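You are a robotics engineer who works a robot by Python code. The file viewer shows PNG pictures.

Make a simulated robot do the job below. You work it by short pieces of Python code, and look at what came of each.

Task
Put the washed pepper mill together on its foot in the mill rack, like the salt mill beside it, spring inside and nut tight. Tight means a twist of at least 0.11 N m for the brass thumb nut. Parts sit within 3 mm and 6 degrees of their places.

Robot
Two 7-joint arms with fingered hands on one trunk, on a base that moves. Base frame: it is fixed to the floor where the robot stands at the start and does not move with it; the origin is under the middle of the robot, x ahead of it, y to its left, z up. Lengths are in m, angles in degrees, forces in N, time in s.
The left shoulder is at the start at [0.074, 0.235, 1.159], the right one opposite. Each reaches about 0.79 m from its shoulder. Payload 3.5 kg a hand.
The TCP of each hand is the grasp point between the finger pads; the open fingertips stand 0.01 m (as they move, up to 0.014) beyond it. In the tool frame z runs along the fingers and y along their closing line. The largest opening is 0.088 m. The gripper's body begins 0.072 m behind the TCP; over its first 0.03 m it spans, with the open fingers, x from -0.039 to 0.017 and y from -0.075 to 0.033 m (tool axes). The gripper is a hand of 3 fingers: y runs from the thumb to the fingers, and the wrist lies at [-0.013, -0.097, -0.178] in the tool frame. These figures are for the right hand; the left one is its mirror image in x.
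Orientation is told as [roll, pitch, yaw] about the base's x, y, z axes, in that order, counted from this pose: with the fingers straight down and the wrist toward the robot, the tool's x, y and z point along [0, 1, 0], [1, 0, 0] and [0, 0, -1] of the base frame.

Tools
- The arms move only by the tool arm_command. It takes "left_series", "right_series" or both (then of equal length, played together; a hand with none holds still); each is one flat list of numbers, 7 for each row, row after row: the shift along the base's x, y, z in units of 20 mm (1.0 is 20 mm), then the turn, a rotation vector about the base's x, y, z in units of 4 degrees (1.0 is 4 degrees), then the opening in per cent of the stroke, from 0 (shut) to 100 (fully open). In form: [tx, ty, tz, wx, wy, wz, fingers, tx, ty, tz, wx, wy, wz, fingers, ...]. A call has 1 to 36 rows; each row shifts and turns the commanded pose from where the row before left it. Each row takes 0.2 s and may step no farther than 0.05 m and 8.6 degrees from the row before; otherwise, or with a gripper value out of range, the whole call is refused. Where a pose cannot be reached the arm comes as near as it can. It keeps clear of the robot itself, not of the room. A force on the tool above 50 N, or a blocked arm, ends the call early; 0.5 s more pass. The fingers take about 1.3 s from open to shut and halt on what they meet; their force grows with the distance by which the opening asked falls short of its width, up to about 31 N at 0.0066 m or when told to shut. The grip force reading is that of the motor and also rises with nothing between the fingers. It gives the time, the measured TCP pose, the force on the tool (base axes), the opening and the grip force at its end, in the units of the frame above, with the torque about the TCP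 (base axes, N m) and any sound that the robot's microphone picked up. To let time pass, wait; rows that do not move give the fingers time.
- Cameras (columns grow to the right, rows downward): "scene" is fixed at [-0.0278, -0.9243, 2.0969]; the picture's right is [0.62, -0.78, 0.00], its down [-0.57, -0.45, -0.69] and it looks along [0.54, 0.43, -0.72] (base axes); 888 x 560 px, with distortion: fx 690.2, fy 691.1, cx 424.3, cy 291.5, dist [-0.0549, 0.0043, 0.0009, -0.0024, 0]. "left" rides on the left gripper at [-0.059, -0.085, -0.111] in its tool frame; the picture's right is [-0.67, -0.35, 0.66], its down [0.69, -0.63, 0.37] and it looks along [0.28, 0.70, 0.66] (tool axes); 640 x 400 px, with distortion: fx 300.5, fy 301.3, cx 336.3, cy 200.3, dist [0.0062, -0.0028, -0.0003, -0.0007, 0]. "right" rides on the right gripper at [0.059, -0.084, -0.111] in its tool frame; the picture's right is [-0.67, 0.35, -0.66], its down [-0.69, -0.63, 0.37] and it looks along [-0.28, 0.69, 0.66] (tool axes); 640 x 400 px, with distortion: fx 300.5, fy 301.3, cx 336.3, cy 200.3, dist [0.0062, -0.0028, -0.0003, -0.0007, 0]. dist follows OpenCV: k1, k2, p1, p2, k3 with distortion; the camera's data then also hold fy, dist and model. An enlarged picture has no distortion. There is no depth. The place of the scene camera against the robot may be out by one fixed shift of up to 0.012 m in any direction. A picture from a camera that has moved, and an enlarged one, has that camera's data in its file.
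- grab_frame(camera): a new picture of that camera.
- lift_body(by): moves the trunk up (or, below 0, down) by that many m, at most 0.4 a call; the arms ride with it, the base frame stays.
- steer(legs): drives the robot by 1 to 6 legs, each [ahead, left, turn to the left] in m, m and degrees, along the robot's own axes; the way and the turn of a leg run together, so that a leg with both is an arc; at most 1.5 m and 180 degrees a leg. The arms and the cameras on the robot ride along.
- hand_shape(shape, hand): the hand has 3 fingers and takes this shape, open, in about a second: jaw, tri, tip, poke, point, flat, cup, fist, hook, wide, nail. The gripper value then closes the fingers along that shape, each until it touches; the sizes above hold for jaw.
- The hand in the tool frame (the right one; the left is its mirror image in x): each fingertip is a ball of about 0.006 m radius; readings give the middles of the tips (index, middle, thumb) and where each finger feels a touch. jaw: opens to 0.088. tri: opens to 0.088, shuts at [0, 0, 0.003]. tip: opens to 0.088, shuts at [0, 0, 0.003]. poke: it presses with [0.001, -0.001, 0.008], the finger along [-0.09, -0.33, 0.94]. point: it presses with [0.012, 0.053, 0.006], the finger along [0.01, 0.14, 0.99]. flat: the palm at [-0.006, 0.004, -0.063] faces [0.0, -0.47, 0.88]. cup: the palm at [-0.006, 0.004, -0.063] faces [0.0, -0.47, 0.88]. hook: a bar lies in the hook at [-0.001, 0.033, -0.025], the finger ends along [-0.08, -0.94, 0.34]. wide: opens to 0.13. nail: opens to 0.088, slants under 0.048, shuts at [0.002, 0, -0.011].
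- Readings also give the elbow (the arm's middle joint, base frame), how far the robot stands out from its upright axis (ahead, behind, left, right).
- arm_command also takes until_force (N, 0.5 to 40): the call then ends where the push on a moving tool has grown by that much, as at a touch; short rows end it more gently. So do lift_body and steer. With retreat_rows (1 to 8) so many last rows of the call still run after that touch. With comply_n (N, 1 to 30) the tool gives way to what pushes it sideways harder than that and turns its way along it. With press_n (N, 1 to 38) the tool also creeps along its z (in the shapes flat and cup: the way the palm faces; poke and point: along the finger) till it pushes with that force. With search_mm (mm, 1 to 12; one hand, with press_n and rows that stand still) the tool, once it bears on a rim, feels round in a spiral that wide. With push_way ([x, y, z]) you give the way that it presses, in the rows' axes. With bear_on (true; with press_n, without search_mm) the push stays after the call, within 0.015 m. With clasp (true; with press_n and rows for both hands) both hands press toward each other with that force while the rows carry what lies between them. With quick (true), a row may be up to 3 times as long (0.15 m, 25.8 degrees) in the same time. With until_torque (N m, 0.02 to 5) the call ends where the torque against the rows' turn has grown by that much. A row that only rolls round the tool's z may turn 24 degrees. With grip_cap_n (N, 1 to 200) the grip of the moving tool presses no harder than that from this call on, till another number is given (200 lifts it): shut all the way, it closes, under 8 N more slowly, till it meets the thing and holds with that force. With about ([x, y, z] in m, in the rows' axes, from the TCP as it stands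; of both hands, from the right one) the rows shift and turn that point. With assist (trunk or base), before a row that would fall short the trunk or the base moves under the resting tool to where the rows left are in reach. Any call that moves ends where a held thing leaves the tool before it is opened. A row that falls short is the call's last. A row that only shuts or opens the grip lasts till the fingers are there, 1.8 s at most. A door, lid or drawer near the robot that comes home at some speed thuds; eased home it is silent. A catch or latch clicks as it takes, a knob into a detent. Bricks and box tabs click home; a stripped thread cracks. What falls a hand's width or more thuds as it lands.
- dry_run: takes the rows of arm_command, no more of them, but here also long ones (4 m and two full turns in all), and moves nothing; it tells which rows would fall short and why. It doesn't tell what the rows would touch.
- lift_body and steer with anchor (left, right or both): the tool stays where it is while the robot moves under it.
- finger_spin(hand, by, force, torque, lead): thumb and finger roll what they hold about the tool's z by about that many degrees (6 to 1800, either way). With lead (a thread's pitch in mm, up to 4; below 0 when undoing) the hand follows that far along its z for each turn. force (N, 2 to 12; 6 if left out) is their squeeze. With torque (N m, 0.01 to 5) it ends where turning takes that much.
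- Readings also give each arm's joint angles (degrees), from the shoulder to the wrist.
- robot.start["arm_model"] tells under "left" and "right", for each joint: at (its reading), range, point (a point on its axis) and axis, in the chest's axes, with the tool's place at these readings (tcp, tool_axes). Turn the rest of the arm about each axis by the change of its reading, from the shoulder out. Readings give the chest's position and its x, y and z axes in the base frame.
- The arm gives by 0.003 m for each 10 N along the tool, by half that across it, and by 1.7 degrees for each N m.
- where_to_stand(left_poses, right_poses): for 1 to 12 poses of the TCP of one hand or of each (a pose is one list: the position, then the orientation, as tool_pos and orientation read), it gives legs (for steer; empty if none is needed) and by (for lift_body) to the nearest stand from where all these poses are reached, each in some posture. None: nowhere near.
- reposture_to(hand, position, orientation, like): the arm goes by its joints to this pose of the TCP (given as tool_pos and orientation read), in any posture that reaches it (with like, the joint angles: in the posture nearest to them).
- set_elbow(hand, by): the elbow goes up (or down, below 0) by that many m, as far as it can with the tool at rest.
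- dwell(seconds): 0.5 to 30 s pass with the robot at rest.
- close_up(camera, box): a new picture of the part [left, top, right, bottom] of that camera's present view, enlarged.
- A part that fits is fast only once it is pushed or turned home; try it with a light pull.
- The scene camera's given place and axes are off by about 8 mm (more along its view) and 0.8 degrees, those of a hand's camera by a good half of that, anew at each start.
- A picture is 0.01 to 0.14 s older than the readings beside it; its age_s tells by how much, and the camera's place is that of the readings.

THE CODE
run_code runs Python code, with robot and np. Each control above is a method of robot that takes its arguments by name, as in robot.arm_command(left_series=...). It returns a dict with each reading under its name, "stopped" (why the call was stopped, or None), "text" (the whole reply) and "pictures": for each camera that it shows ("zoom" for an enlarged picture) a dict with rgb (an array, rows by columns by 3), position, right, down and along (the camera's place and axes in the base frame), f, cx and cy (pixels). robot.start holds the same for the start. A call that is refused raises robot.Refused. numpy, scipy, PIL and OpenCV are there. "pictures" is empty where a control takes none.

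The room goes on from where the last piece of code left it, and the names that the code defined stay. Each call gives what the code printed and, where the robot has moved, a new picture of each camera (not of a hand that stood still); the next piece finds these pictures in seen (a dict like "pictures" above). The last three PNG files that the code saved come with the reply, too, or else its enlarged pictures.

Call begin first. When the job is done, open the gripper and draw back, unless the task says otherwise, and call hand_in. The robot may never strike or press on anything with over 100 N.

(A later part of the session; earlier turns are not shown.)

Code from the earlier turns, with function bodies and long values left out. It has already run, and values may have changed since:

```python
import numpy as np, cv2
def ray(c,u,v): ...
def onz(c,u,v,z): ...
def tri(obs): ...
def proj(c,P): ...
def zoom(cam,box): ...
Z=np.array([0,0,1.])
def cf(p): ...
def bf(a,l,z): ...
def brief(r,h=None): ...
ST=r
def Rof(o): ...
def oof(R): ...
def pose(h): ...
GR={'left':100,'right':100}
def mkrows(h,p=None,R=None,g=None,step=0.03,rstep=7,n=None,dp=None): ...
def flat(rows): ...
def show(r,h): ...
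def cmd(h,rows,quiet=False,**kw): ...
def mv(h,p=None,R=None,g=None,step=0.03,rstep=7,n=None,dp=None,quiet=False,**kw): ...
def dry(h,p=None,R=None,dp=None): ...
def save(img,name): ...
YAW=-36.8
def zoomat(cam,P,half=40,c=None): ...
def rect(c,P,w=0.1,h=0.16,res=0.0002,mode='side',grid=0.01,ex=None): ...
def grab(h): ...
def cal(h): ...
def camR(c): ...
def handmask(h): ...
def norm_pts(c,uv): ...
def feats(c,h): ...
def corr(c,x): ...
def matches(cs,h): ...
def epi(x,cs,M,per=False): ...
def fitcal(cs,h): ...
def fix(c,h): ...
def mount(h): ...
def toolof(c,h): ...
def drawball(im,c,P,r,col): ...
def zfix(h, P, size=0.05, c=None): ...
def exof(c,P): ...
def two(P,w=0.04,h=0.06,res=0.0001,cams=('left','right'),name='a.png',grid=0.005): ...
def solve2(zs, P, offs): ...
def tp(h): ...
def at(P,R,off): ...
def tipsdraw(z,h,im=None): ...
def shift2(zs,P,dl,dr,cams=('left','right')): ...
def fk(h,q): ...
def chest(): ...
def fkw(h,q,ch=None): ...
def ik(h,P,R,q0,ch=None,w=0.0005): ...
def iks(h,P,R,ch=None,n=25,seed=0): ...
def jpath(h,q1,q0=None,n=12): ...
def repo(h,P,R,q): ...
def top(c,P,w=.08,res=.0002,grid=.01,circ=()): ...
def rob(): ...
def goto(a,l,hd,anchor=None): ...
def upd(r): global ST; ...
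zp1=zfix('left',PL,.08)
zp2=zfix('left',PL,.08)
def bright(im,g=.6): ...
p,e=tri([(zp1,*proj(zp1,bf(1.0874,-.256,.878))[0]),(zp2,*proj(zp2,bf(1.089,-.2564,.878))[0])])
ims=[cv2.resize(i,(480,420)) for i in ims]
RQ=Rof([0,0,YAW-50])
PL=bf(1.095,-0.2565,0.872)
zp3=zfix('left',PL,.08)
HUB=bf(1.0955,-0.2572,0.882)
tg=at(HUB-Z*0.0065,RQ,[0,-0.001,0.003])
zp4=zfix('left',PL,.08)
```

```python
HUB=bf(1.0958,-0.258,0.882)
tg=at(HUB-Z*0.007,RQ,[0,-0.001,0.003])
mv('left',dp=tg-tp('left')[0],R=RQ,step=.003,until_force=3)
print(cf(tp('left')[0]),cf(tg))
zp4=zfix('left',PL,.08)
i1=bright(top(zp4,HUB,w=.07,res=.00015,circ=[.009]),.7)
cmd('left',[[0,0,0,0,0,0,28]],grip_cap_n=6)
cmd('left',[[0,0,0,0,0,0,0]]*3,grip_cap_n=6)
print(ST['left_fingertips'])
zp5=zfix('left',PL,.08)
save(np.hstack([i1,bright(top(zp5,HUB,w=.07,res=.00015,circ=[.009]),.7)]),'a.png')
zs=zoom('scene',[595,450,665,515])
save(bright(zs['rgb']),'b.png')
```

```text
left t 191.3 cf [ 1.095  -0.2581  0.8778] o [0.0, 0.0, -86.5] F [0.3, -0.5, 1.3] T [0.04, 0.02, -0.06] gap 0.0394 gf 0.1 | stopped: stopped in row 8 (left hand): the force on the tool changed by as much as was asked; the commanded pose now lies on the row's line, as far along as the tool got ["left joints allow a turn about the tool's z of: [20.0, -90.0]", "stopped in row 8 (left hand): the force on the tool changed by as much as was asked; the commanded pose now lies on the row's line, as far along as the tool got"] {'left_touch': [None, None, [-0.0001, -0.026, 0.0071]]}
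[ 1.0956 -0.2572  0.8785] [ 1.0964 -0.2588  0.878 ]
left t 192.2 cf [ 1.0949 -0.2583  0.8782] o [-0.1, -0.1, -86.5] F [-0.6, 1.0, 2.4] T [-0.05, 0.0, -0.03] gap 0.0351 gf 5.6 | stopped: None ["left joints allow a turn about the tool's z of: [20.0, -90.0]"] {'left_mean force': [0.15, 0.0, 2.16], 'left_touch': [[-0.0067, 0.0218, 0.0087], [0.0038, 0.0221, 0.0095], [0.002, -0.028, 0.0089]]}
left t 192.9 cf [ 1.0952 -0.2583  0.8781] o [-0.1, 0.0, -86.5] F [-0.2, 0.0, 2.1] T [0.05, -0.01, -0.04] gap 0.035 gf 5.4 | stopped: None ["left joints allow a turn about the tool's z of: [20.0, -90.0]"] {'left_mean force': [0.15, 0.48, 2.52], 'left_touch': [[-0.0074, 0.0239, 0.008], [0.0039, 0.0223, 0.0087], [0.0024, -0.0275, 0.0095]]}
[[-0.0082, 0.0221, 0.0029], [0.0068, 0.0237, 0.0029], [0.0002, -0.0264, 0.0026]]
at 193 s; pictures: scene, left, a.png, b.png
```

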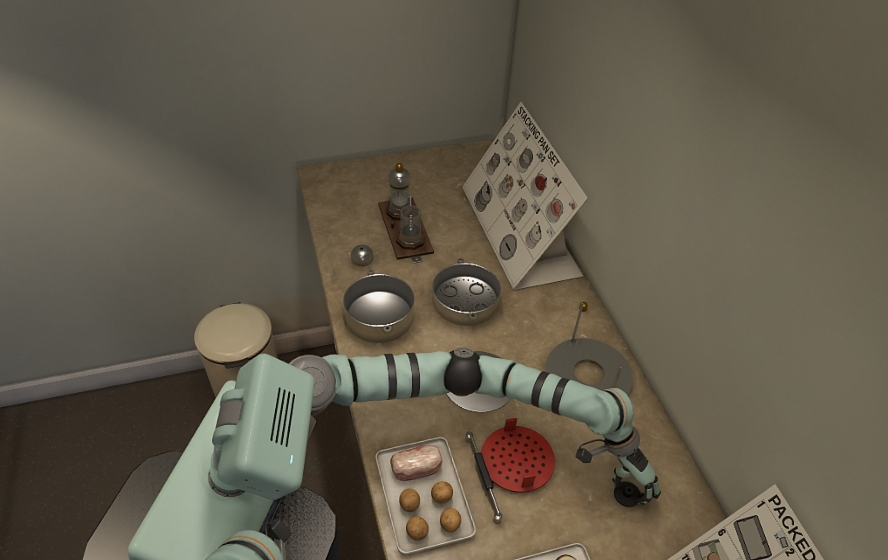

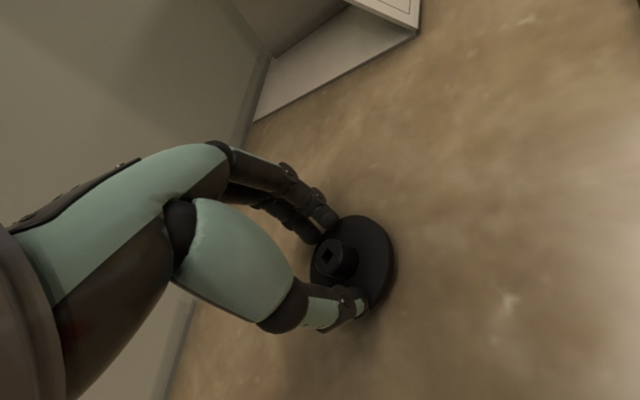

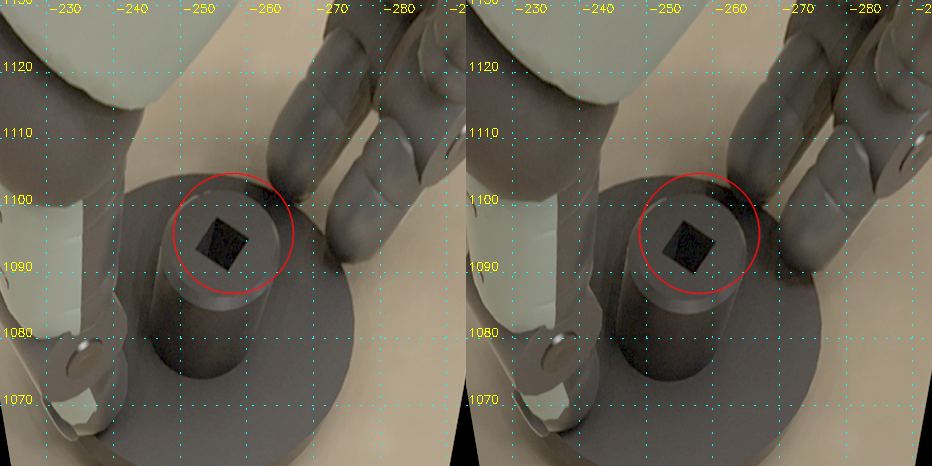

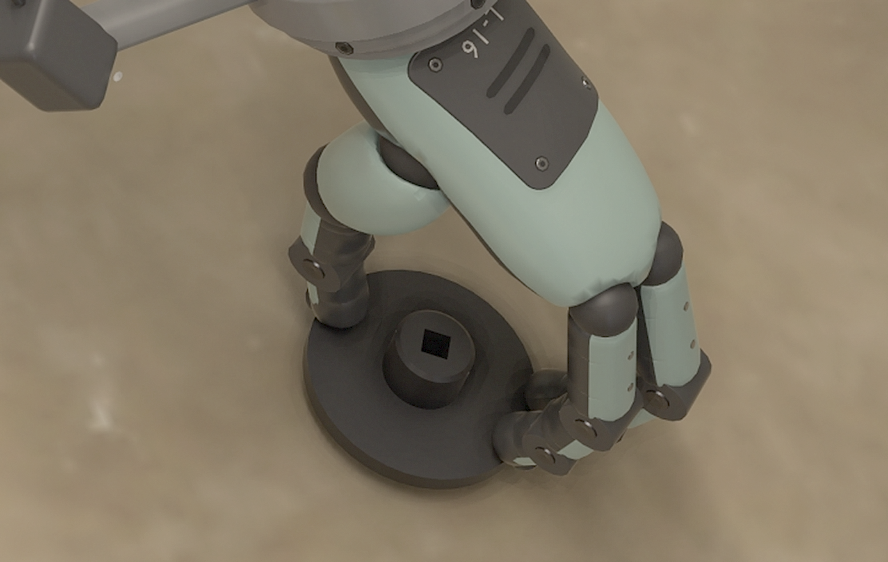

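```python
mv('left',dp=Z*0.003,g=42,n=2)
cmd('left',[[0,0,0,0,0,0,32]]*2)
print(cf(tp('left')[0]),ST['left_fingertips'])
zp5=zfix('left',PL,.08)
save(np.hstack([bright(top(zp5,HUB,w=.07,res=.00015,circ=[.009]),.7),bright(top(zp5,HUB-Z*.015,w=.07,res=.00015,circ=[.009,.026]),.7)]),'a.png')
zs=zoom('scene',[595,450,665,515])
save(bright(zs['rgb']),'b.png')
```

```text
left t 193.8 cf [ 1.0966 -0.2587  0.8801] o [-0.1, -0.1, -86.5] F [-0.4, -0.4, 0.0] T [-0.01, -0.02, -0.03] gap 0.0357 gf 0.1 | stopped: None ["left joints allow a turn about the tool's z of: [20.0, -90.0]"] {}
left t 194.8 cf [ 1.0966 -0.2588  0.8799] o [-0.1, 0.0, -86.5] F [0.0, -0.2, -0.1] T [0.0, -0.03, 0.03] gap 0.0278 gf 0.1 | stopped: None ["left joints allow a turn about the tool's z of: [20.0, -90.0]"] {'left_mean force': [0.19, 0.02, -0.2]}
[ 1.0965 -0.2588  0.8812] [[-0.007, 0.0198, 0.0027], [0.0068, 0.02, 0.0034], [0.0008, -0.0197, 0.0023]]
at 195 s; pictures: scene, left, a.png, b.png
```

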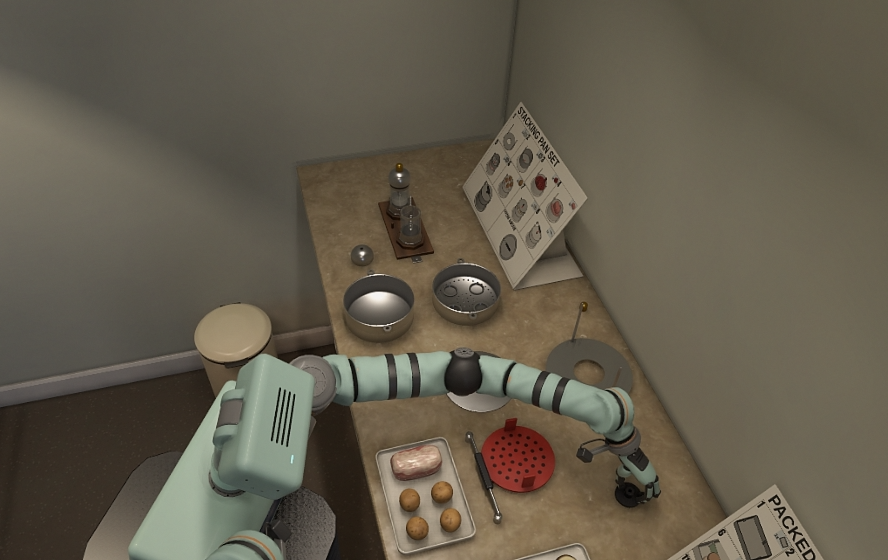

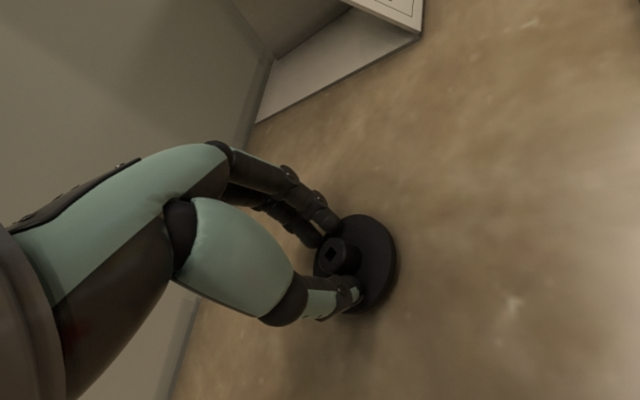

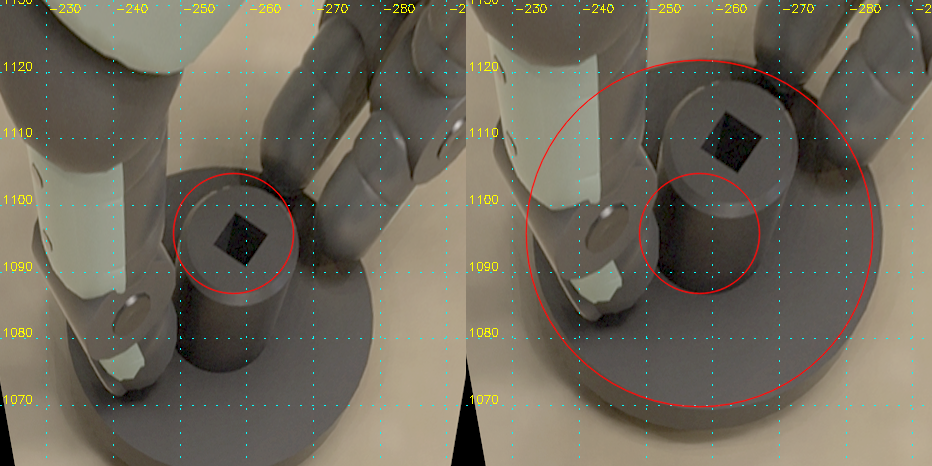

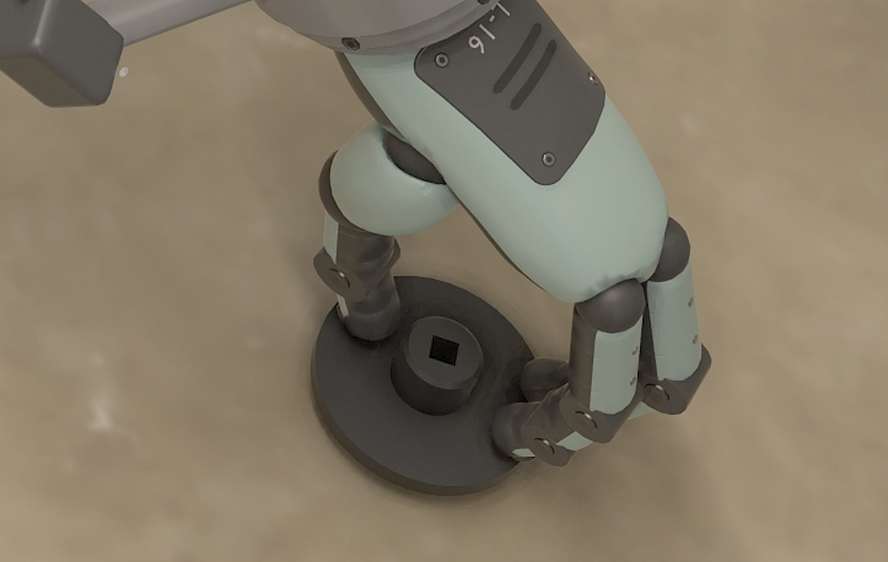

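```python
cmd('left',[[0,0,0,0,0,0,0]]*4,grip_cap_n=6)
print(ST['left_fingertips'])
cmd('left',[[0,0,0,0,0,0,0]]*2,grip_cap_n=8)
mv('left',dp=Z*0.015,step=.003)
print(ST['left_fingertips'])
upd(robot.dwell(seconds=2));print(ST['left_fingertips'],ST['left_touch'],ST['left_grasp_force'])
p,R=tp('left');H=p+R@[0,0,-0.001]
zp5=zfix('left',H,.08)
save(np.hstack([bright(top(zp5,H,w=.07,res=.00015,circ=[.009]),.7),bright(top(zp5,H-Z*.015,w=.07,res=.00015,circ=[.009,.026]),.7)]),'a.png')
zs=zoom('scene',[595,445,665,510])
save(bright(zs['rgb']),'b.png')
```

```text
left t 196.4 cf [ 1.0966 -0.2588  0.8798] o [-0.1, -0.1, -86.5] F [-0.3, 1.1, 0.1] T [0.01, 0.02, -0.02] gap 0.0088 gf 3.2 | stopped: None ["left joints allow a turn about the tool's z of: [20.0, -90.0]"] {'left_mean force': [-0.08, 0.14, 0.08], 'left_touch': [[-0.0063, 0.0074, 0.004], None, [-0.0023, -0.0076, 0.0032]]}
[[-0.0075, 0.0131, 0.0041], [0.0072, 0.007, 0.003], [0.0015, -0.0132, 0.0027]]
left t 197.3 cf [ 1.0967 -0.2587  0.8798] o [-0.1, 0.0, -86.5] F [0.2, -0.1, 0.2] T [-0.04, 0.03, -0.02] gap 0.0099 gf 6.1 | stopped: None ["left joints allow a turn about the tool's z of: [20.0, -90.0]"] {'left_mean force': [-0.19, -0.23, 0.06], 'left_touch': [[-0.0078, 0.0089, 0.0033], [0.0025, 0.0036, 0.002], [-0.0023, -0.008, 0.0021]]}
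left t 198.9 cf [ 1.0954 -0.2587  0.8959] o [-0.1, -0.1, -86.6] F [0.5, -1.0, -0.3] T [-0.01, -0.02, 0.01] gap 0.0083 gf 8.1 | stopped: None ["left joints allow a turn about the tool's z of: [20.0, -90.0]"] {'left_touch': [[-0.0077, 0.0091, 0.0036], [0.0035, 0.0034, 0.0005], [-0.0023, -0.0079, 0.0017]]}
[[-0.0076, 0.0123, 0.0046], [0.0067, 0.0042, 0.0012], [0.0001, -0.0104, 0.0017]]
[[-0.0076, 0.0123, 0.0046], [0.0067, 0.0042, 0.0012], [0.0001, -0.0104, 0.0017]] [[-0.007, 0.0092, 0.0035], [0.0031, 0.0026, 0.0015], [-0.0021, -0.0078, 0.0019]] 8.1
at 201 s; pictures: scene, left, a.png, b.png
```

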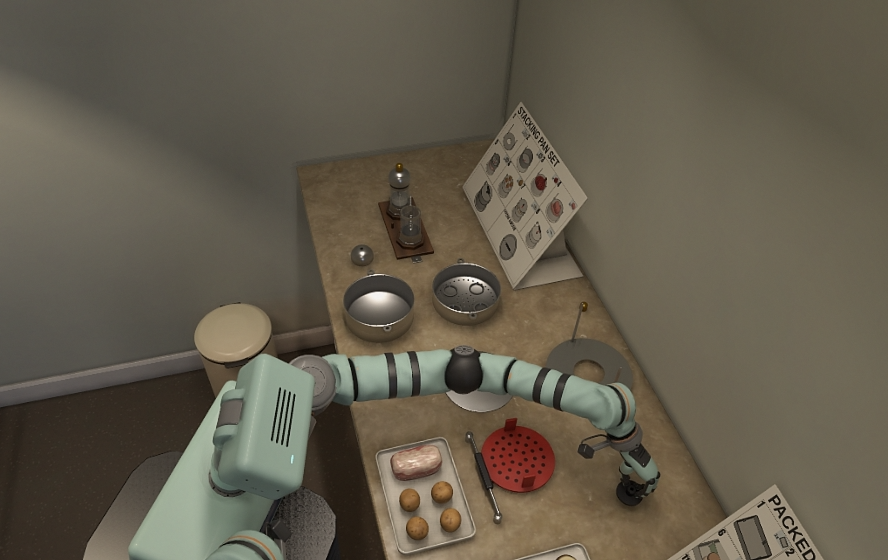

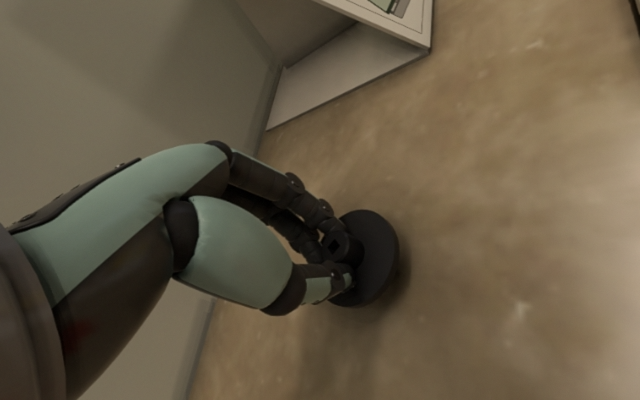

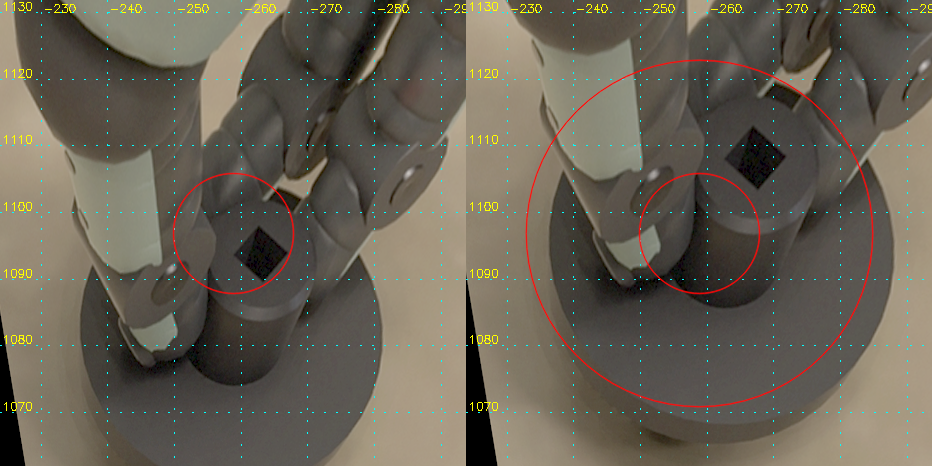

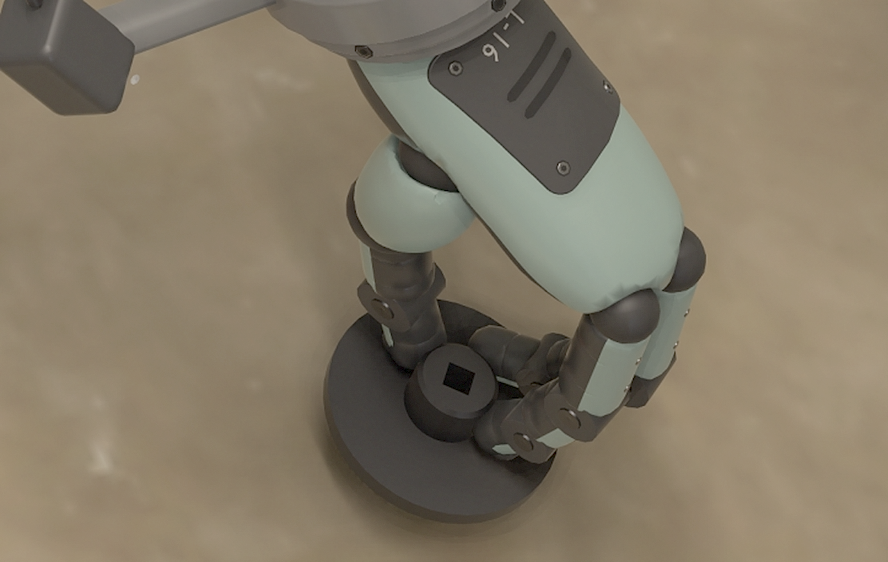

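```python
mv('left',dp=-Z*0.0155,step=.002,until_force=2)
cmd('left',[[0,0,0,0,0,0,34]]*2)
mv('left',dp=-0.0045*RQ[:,0]+0.001*RQ[:,1]+Z*0.0005,n=2)
p,R=tp('left');print(cf(p));H=p+R@[0,0,-0.003]
zp5=zfix('left',H,.08)
save(np.hstack([bright(top(zp5,H,w=.07,res=.00015,circ=[.009]),.7),bright(top(zp5,H-Z*.015,w=.07,res=.00015,circ=[.009,.026]),.7)]),'a.png')
zs=zoom('scene',[595,450,665,515])
save(bright(zs['rgb']),'b.png')
```

```text
left t 202.9 cf [ 1.0968 -0.2583  0.8804] o [-0.1, -0.1, -86.5] F [0.4, 1.3, 1.1] T [-0.03, 0.04, 0.01] gap 0.0083 gf 8.3 | stopped: None ["left joints allow a turn about the tool's z of: [20.0, -90.0]"] {'left_touch': [[-0.0068, 0.009, 0.0041], [0.0032, 0.0029, 0.0015], [-0.0022, -0.0083, 0.0027]]}
left t 204.4 cf [ 1.0964 -0.2582  0.88  ] o [-0.1, 0.0, -86.5] F [-0.1, 0.2, -0.4] T [0.0, -0.01, -0.01] gap 0.0308 gf 0.1 | stopped: None ["left joints allow a turn about the tool's z of: [20.0, -90.0]"] {'left_mean force': [-0.08, 0.02, 0.43]}
left t 205.1 cf [ 1.0939 -0.2606  0.8802] o [0.0, 0.0, -86.5] F [0.4, 0.2, 1.3] T [0.02, -0.02, 0.03] gap 0.0308 gf 0.0 | stopped: None ["left joints allow a turn about the tool's z of: [20.0, -90.0]"] {}
[ 1.0928 -0.2622  0.8813]
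at 205 s; pictures: scene, left, a.png, b.png
```

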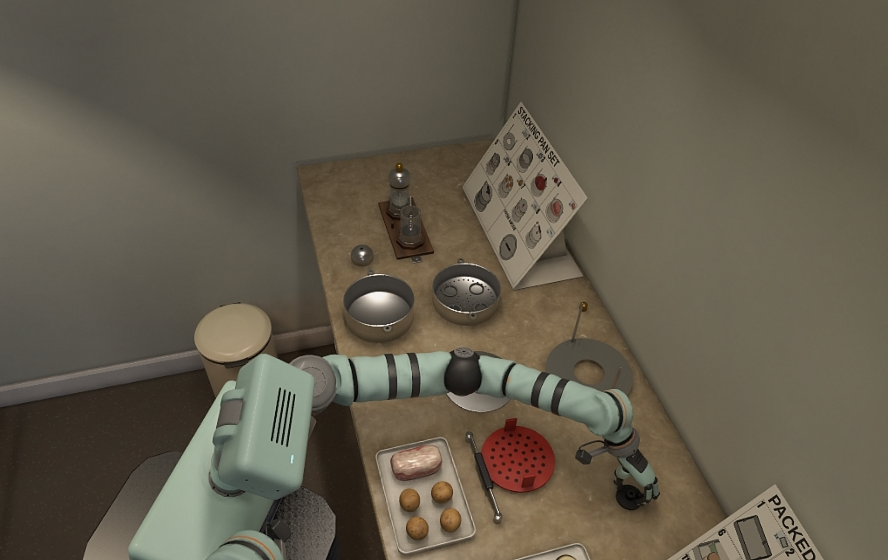

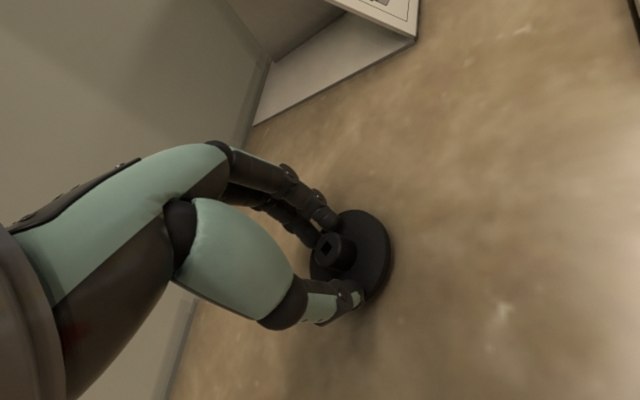

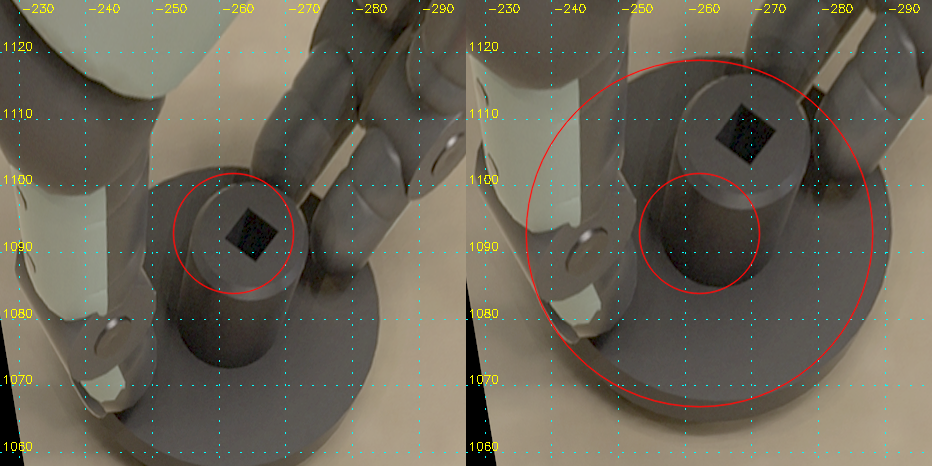

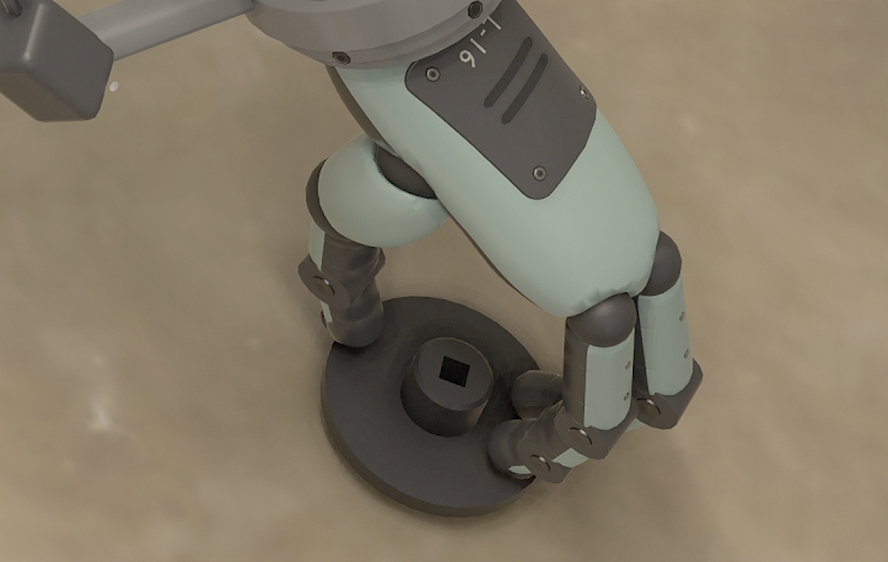

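```python
mv('left',dp=-0.0025*RQ[:,0]+0.002*RQ[:,1]+Z*0.0003,n=2)
cmd('left',[[0,0,0,0,0,0,0]]*4,grip_cap_n=6)
print(ST['left_fingertips'])
cmd('left',[[0,0,0,0,0,0,0]]*3,grip_cap_n=7)
print(ST['left_fingertips'])
p,R=tp('left');print(cf(p));H=p+R@[0,0,-0.003]
zp5=zfix('left',H,.08)
save(np.hstack([bright(top(zp5,H,w=.07,res=.00015,circ=[.009]),.7),bright(top(zp5,H-Z*.015,w=.07,res=.00015,circ=[.009,.026]),.7)]),'a.png')
zs=zoom('scene',[595,450,665,515])
save(bright(zs['rgb']),'b.png')
```

```text
left t 205.7 cf [ 1.0925 -0.266   0.8821] o [-0.1, 0.0, -86.6] F [-0.2, 0.9, 0.3] T [0.03, 0.01, -0.01] gap 0.0308 gf 0.1 | stopped: None ["left joints allow a turn about the tool's z of: [20.0, -90.0]"] {}
left t 207.3 cf [ 1.0927 -0.2657  0.8821] o [-0.1, -0.1, -86.5] F [0.4, 0.4, 0.4] T [-0.02, 0.01, 0.03] gap 0.0117 gf 3.6 | stopped: None ["left joints allow a turn about the tool's z of: [20.0, -90.0]"] {'left_mean force': [0.15, -0.07, 0.08], 'left_touch': [[-0.0053, 0.007, 0.0031], [0.0049, 0.0076, 0.0033], [-0.0007, -0.0085, 0.003]]}
[[-0.0079, 0.0109, 0.003], [0.0071, 0.0113, 0.0032], [0.0003, -0.0133, 0.0028]]
left t 208.0 cf [ 1.0928 -0.2656  0.8821] o [-0.1, -0.1, -86.5] F [-1.0, 0.5, 1.1] T [0.03, -0.02, 0.03] gap 0.0118 gf 4.2 | stopped: None ["left joints allow a turn about the tool's z of: [20.0, -90.0]"] {'left_mean force': [0.17, 0.08, 0.12], 'left_touch': [[-0.0048, 0.0083, 0.0035], [0.0053, 0.0082, 0.0036], [-0.0013, -0.0094, 0.0024]]}
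[[-0.0073, 0.0103, 0.003], [0.0071, 0.0113, 0.0032], [0.0001, -0.0134, 0.0025]]
[ 1.0928 -0.2647  0.8813]
at 208 s; pictures: scene, left, a.png, b.png
```

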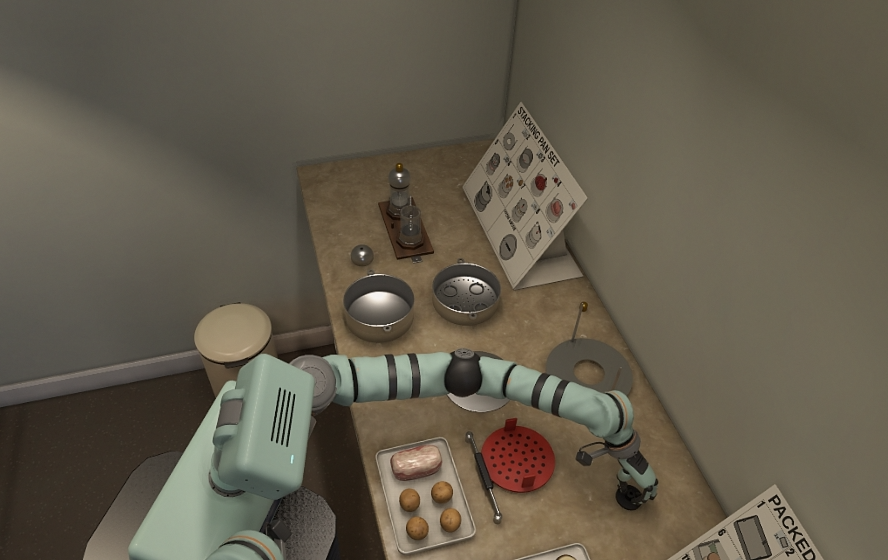

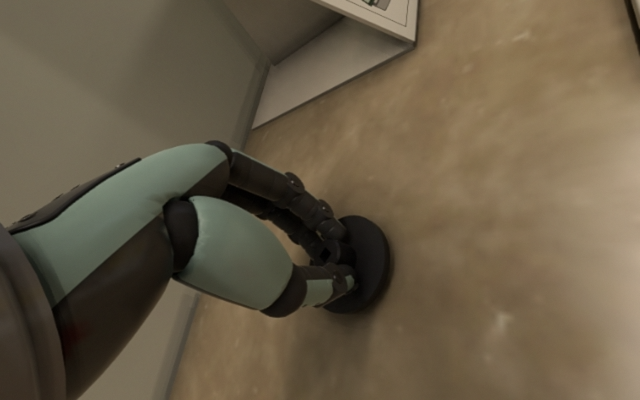

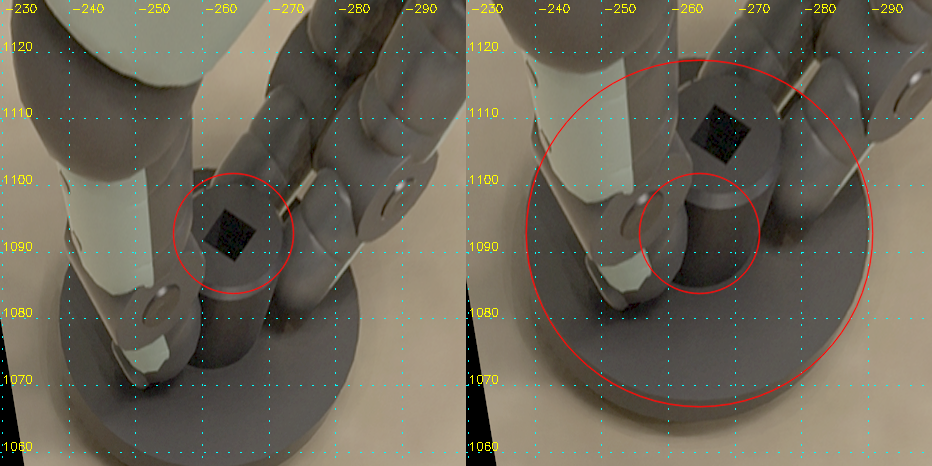

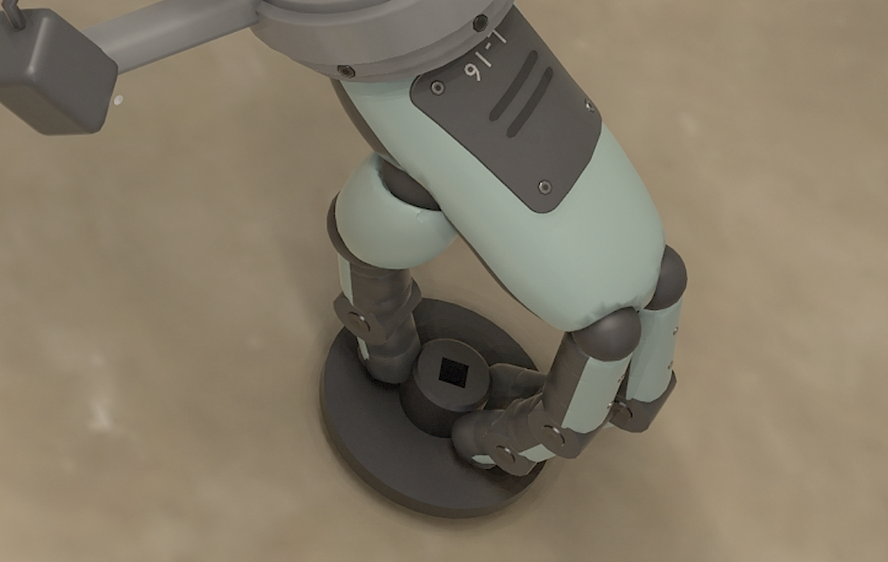

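```python
cmd('left',[[0,0,0,0,0,0,0]]*5,grip_cap_n=8)
mv('left',dp=Z*0.03,step=.005)
print(ST['left_fingertips'])
mv('left',bf(1.0,-0.22,1.06),RQ,step=.02)
mv('left',bf(0.88,-0.16,1.10),RQ,step=.02)
r=upd(robot.lift_body(by=0.09));show(r,'left')
print(ST['left_fingertips'],ST['left_joint angles'])
def platetop(name='a.png'):
    p,R=tp('left');H=p+R@[0,0,-0.003]
    z=zfix('left',H,.075)
    save(np.hstack([bright(top(z,H,w=.03,res=.00007,circ=[.009],grid=.005),.7),bright(top(z,H-Z*.015,w=.06,res=.00014,circ=[.009,.026]),.7)]),name)
    return z
platetop()
```

```text
left t 209.1 cf [ 1.0928 -0.2656  0.8821] o [-0.1, -0.1, -86.5] F [0.3, -0.2, -0.6] T [0.0, -0.01, 0.01] gap 0.0114 gf 6.0 | stopped: None ["left joints allow a turn about the tool's z of: [20.0, -90.0]"] {'left_mean force': [-0.1, -0.09, 0.04], 'left_touch': [[-0.004, 0.0076, 0.003], [0.0055, 0.0075, 0.0024], [0.0001, -0.0087, 0.0035]]}
left t 211.0 cf [ 1.0925 -0.2664  0.9122] o [-0.1, -0.1, -86.5] F [0.0, 0.5, -0.2] T [-0.01, 0.02, 0.0] gap 0.0107 gf 5.5 | stopped: None ["left joints allow a turn about the tool's z of: [20.0, -90.0]"] {'left_touch': [[-0.0041, 0.0078, 0.0033], [0.005, 0.0084, 0.0039], [0.0014, -0.0091, 0.003]]}
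[[-0.0073, 0.0103, 0.003], [0.0081, 0.011, 0.0035], [0.0008, -0.0129, 0.003]]
left t 213.4 cf [ 1.0009 -0.2192  1.058 ] o [0.1, -0.2, -86.9] F [0.1, -0.2, -0.5] T [0.02, -0.02, 0.01] gap 0.0094 gf 8.3 | stopped: None ["left joints allow a turn about the tool's z of: [70.0, -120.0]"] {'left_touch': [[-0.0049, 0.0073, 0.003], [0.0057, 0.0082, 0.0026], [-0.0005, -0.0083, 0.003]]}
left t 215.5 cf [ 0.8788 -0.1581  1.1025] o [0.1, 0.0, -86.8] F [0.2, -0.2, -1.5] T [0.02, 0.01, -0.01] gap 0.0105 gf 5.5 | stopped: None ["left joints allow a turn about the tool's z of: [60.0, -110.0]"] {'left_touch': [[-0.0048, 0.0082, 0.0023], [0.0065, 0.009, 0.0033], [0.0001, -0.0078, 0.0027]]}
left t 217.2 cf [ 0.8799 -0.1601  1.1909] o [-0.1, 0.4, -86.9] F [-0.1, -0.3, -0.9] T [0.02, 0.02, 0.0] gap 0.0095 gf 5.5 | stopped: None [] {'left_touch': [[-0.0035, 0.0084, 0.0033], [0.005, 0.0084, 0.0029], [0.0002, -0.008, 0.0031]]}
[[-0.0067, 0.0112, 0.0041], [0.0075, 0.0113, 0.0029], [0.0001, -0.0126, 0.0029]] [90.5, 82.9, -45.6, 101.8, 124.6, -99.2, 54.7]
at 217 s; pictures: scene, right, left, a.png
```

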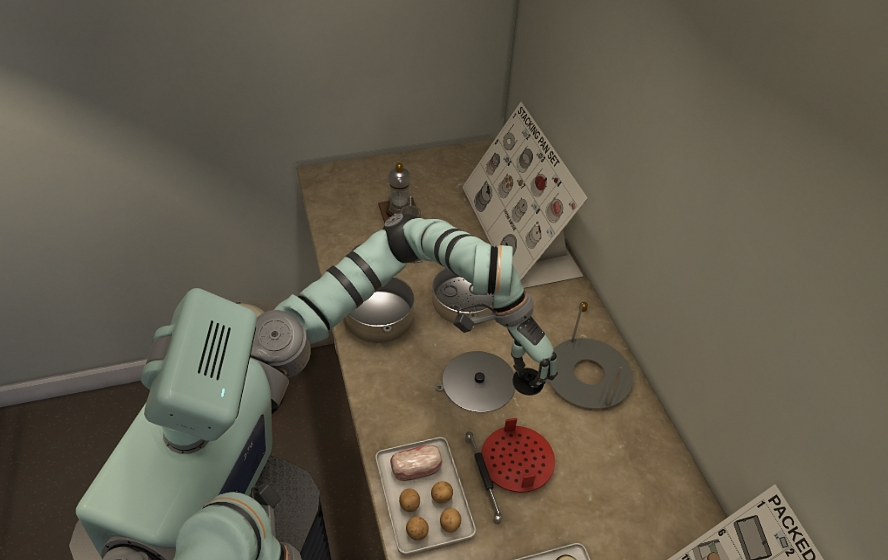

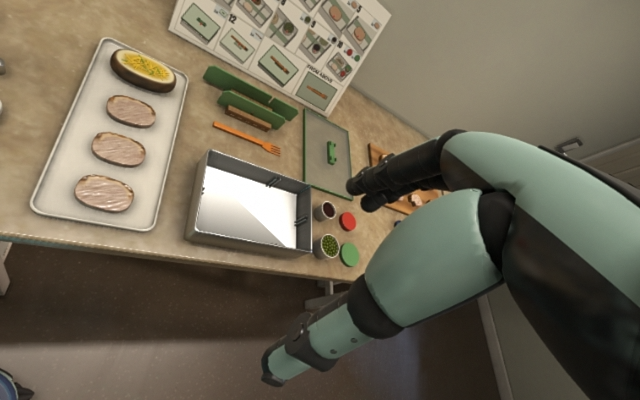

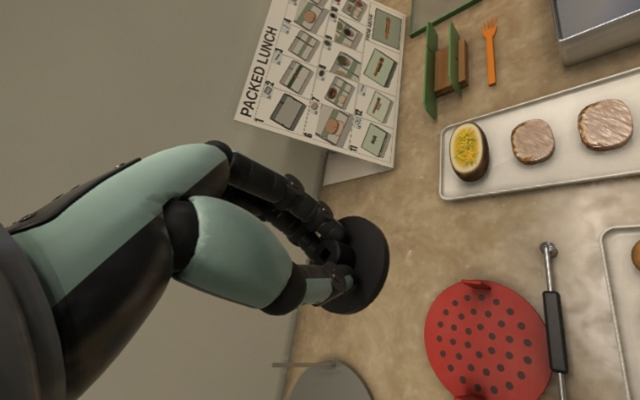

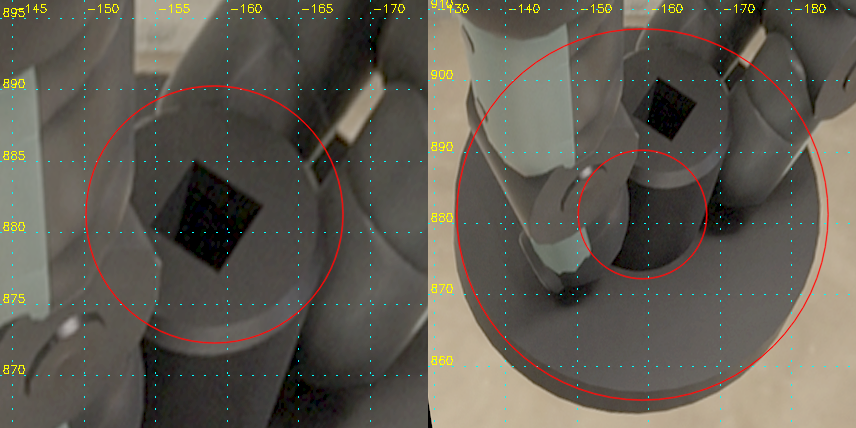

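```python
goto(rob()[0],rob()[1],0)
goto(0.30,0.29,0)
show(ST,'left');show(ST,'right')
print(ST['left_fingertips'],ST['left_joint angles'],ST['right_joint angles'])
platetop()
```

```text
steer None [ 0.301 -0.136  0.3  ] ['stands out: [0.556, 0.262, 0.552, 0.521]']
steer None [0.298 0.286 0.6  ] ['stands out: [0.557, 0.261, 0.551, 0.522]']
left t 222.1 cf [0.8076 0.566  1.1912] o [-0.1, 0.2, -56.3] F [0.2, 0.8, -1.3] T [0.03, -0.03, -0.01] gap 0.0093 gf 5.2 | stopped: None [] {'left_touch': [[-0.004, 0.0078, 0.0042], [0.0063, 0.0075, 0.0027], [-0.001, -0.008, 0.0027]]}
right t 222.1 cf [0.6612 0.0978 1.2707] o [-0.1, 0.0, -36.6] F [-0.2, 0.0, 0.1] T [-0.01, 0.0, -0.01] gap 0.0877 gf 0.1 | stopped: None [] {}
[[-0.0067, 0.0112, 0.0041], [0.0083, 0.0107, 0.0033], [0.0001, -0.0129, 0.0028]] [90.6, 83.1, -45.5, 102.0, 124.8, -99.3, 54.9] [128.8, 84.9, -61.2, 121.9, -117.4, 124.6, -154.2]
at 222 s; pictures: scene, right, left, a.png
```

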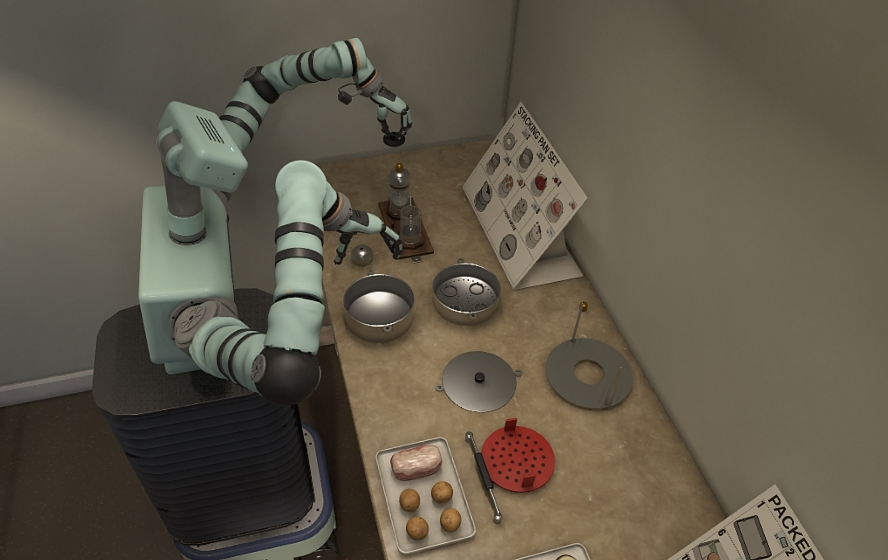

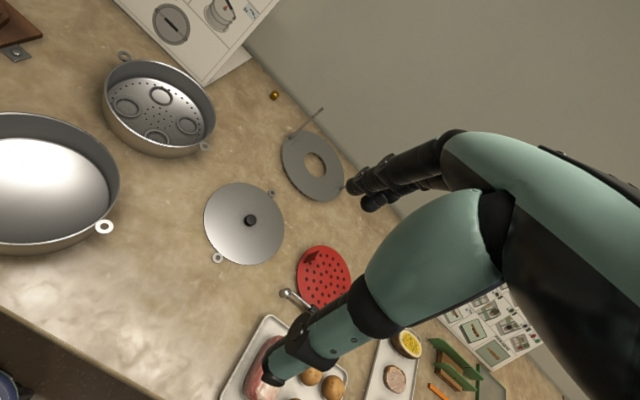

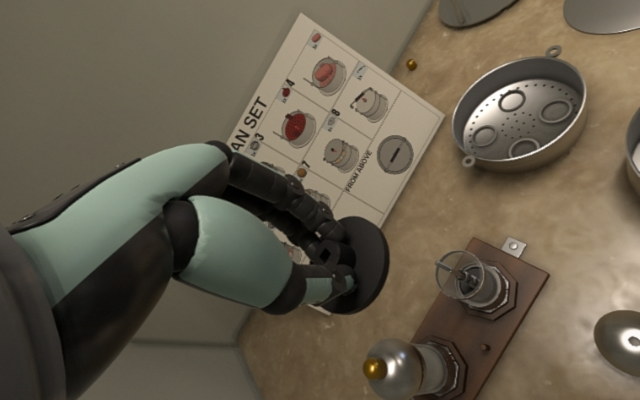

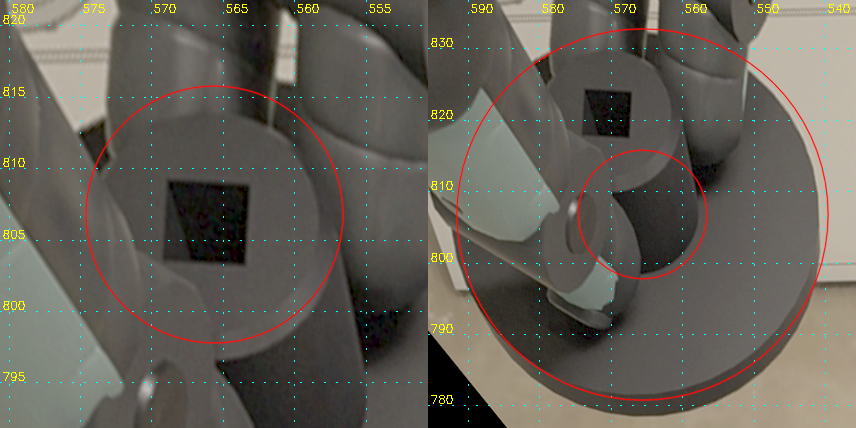

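```python
RV=Rof([0,-35,YAW+65]);PV=bf(0.88,0.39,1.03)
o=iks('right',PV,RV,n=20)
rows=mkrows('right',bf(0.78,0.25,1.12),Rof([0,-25,YAW+30]))
print(robot.dry_run(right_series=flat(rows))['text'])
mv('right',bf(0.78,0.25,1.12),Rof([0,-25,YAW+30]),step=.02,rstep=5);print(ST['right_joint angles'])
dry('right',PV,RV)
```

```text
53 [101.  40. -94.  85.  -6.   2. 106.] elbow [ 0.6671 -0.0125  1.2012]
53 [ 72.  30. -49.  84.  86. -38.   2.] elbow [ 0.6534 -0.0095  1.0589]
44 [ 65.  21. -33.  84.  81. -53.  -1.] elbow [0.6385 0.0206 1.0124]
40 [ 63.  17. -28.  84.  80. -58.  -2.] elbow [0.6319 0.0352 0.9982]
37 [ 99.  40. -91.  85. 127.  -3. -27.] elbow [ 0.6673 -0.0151  1.1936]
33 [ 60.  10. -19.  84.  77. -66.  -4.] elbow [0.62   0.0631 0.979 ]
31 [100.  40. -92.  85. -42.   2. 141.] elbow [ 0.6673 -0.0142  1.1964]
29 [  61.   13.  -23.   84. -135.   62.  143.] elbow [0.626  0.0489 0.9876]
every row is in reach
right fingertips at the last pose, as now bent (base frame): [[0.818, -0.267, 1.138], [0.818, -0.281, 1.138], [0.728, -0.262, 1.097]]
right t 225.2 cf [0.7782 0.2492 1.1192] o [0.0, -24.9, -6.7] F [-0.3, 1.0, 0.2] T [0.0, 0.0, 0.02] gap 0.0877 gf 0.1 | stopped: None ["right joints allow a turn about the tool's z of: [340.0, -30.0]"] {}
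[95.8, 65.2, -64.1, 131.7, -152.3, 75.4, -128.7]
every row is in reach
right fingertips at the last pose, as now bent (base frame): [[0.972, -0.191, 1.056], [0.98, -0.203, 1.056], [0.903, -0.234, 1.0]]
at 225 s; pictures: scene, right
```

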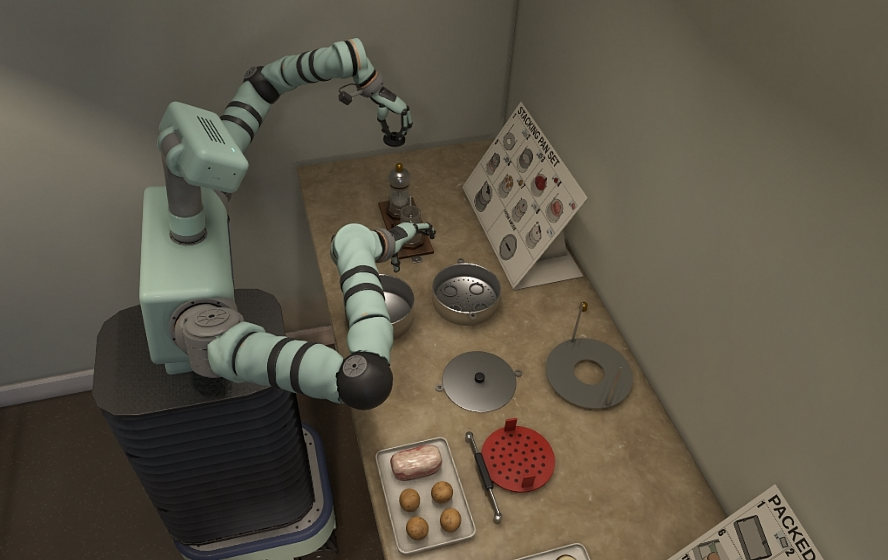

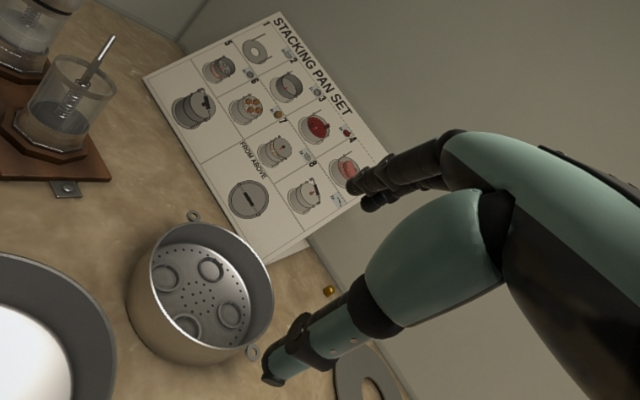

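```python
mv('right',PV,RV,step=.02,rstep=5);print(ST['right_joint angles'],cf(ST['right_elbow']))
RP=Rof([0,0,YAW-13.1])
PB=np.array([0,-0.0005,0.018])
TIP=bf(0.8415,0.546,1.022)
mv('left',at(TIP+Z*0.05,RP,PB),RP,step=.02)
mv('left',at(TIP+Z*0.022,RP,PB),RP,step=.008)
PT=bf(0.8415,0.546,1.035)
za=two(PT,w=.07,h=.08,res=.00012,grid=.005)
```

```text
right t 228.4 cf [0.8807 0.3902 1.0301] o [0.4, -35.1, 28.0] F [-0.7, -0.3, -0.2] T [0.03, -0.01, -0.01] gap 0.0877 gf 0.0 | stopped: None ["right joints allow a turn about the tool's z of: [0.0, 0.0]"] {}
[104.9, 40.4, -98.8, 86.5, -98.3, -3.9, -155.5] [ 0.6647 -0.0086  1.2177]
left t 230.7 cf [0.8408 0.5457 1.0913] o [-0.1, 0.1, -49.8] F [-0.5, 1.5, 0.1] T [-0.01, -0.01, 0.01] gap 0.0097 gf 6.0 | stopped: None ["left joints allow a turn about the tool's z of: [90.0, -120.0]"] {'left_touch': [[-0.0052, 0.0065, 0.0028], [0.0061, 0.008, 0.0028], [0.0, -0.0097, 0.0035]]}
left t 231.8 cf [0.8423 0.5452 1.0622] o [-0.1, 0.2, -49.8] F [-0.2, -0.1, -1.0] T [0.01, -0.01, -0.01] gap 0.0097 gf 6.0 | stopped: None ["left joints allow a turn about the tool's z of: [90.0, -120.0]"] {'left_touch': [[-0.0051, 0.0067, 0.0028], [0.0069, 0.0079, 0.0034], [-0.0002, -0.0083, 0.0029]]}
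left ex(cf) [ 0.3908 -0.9205] elev 51.7 dist 0.173
right ex(cf) [ 0.9642 -0.2652] elev 7.9 dist 0.259
at 232 s; pictures: scene, right, left, a.png
```

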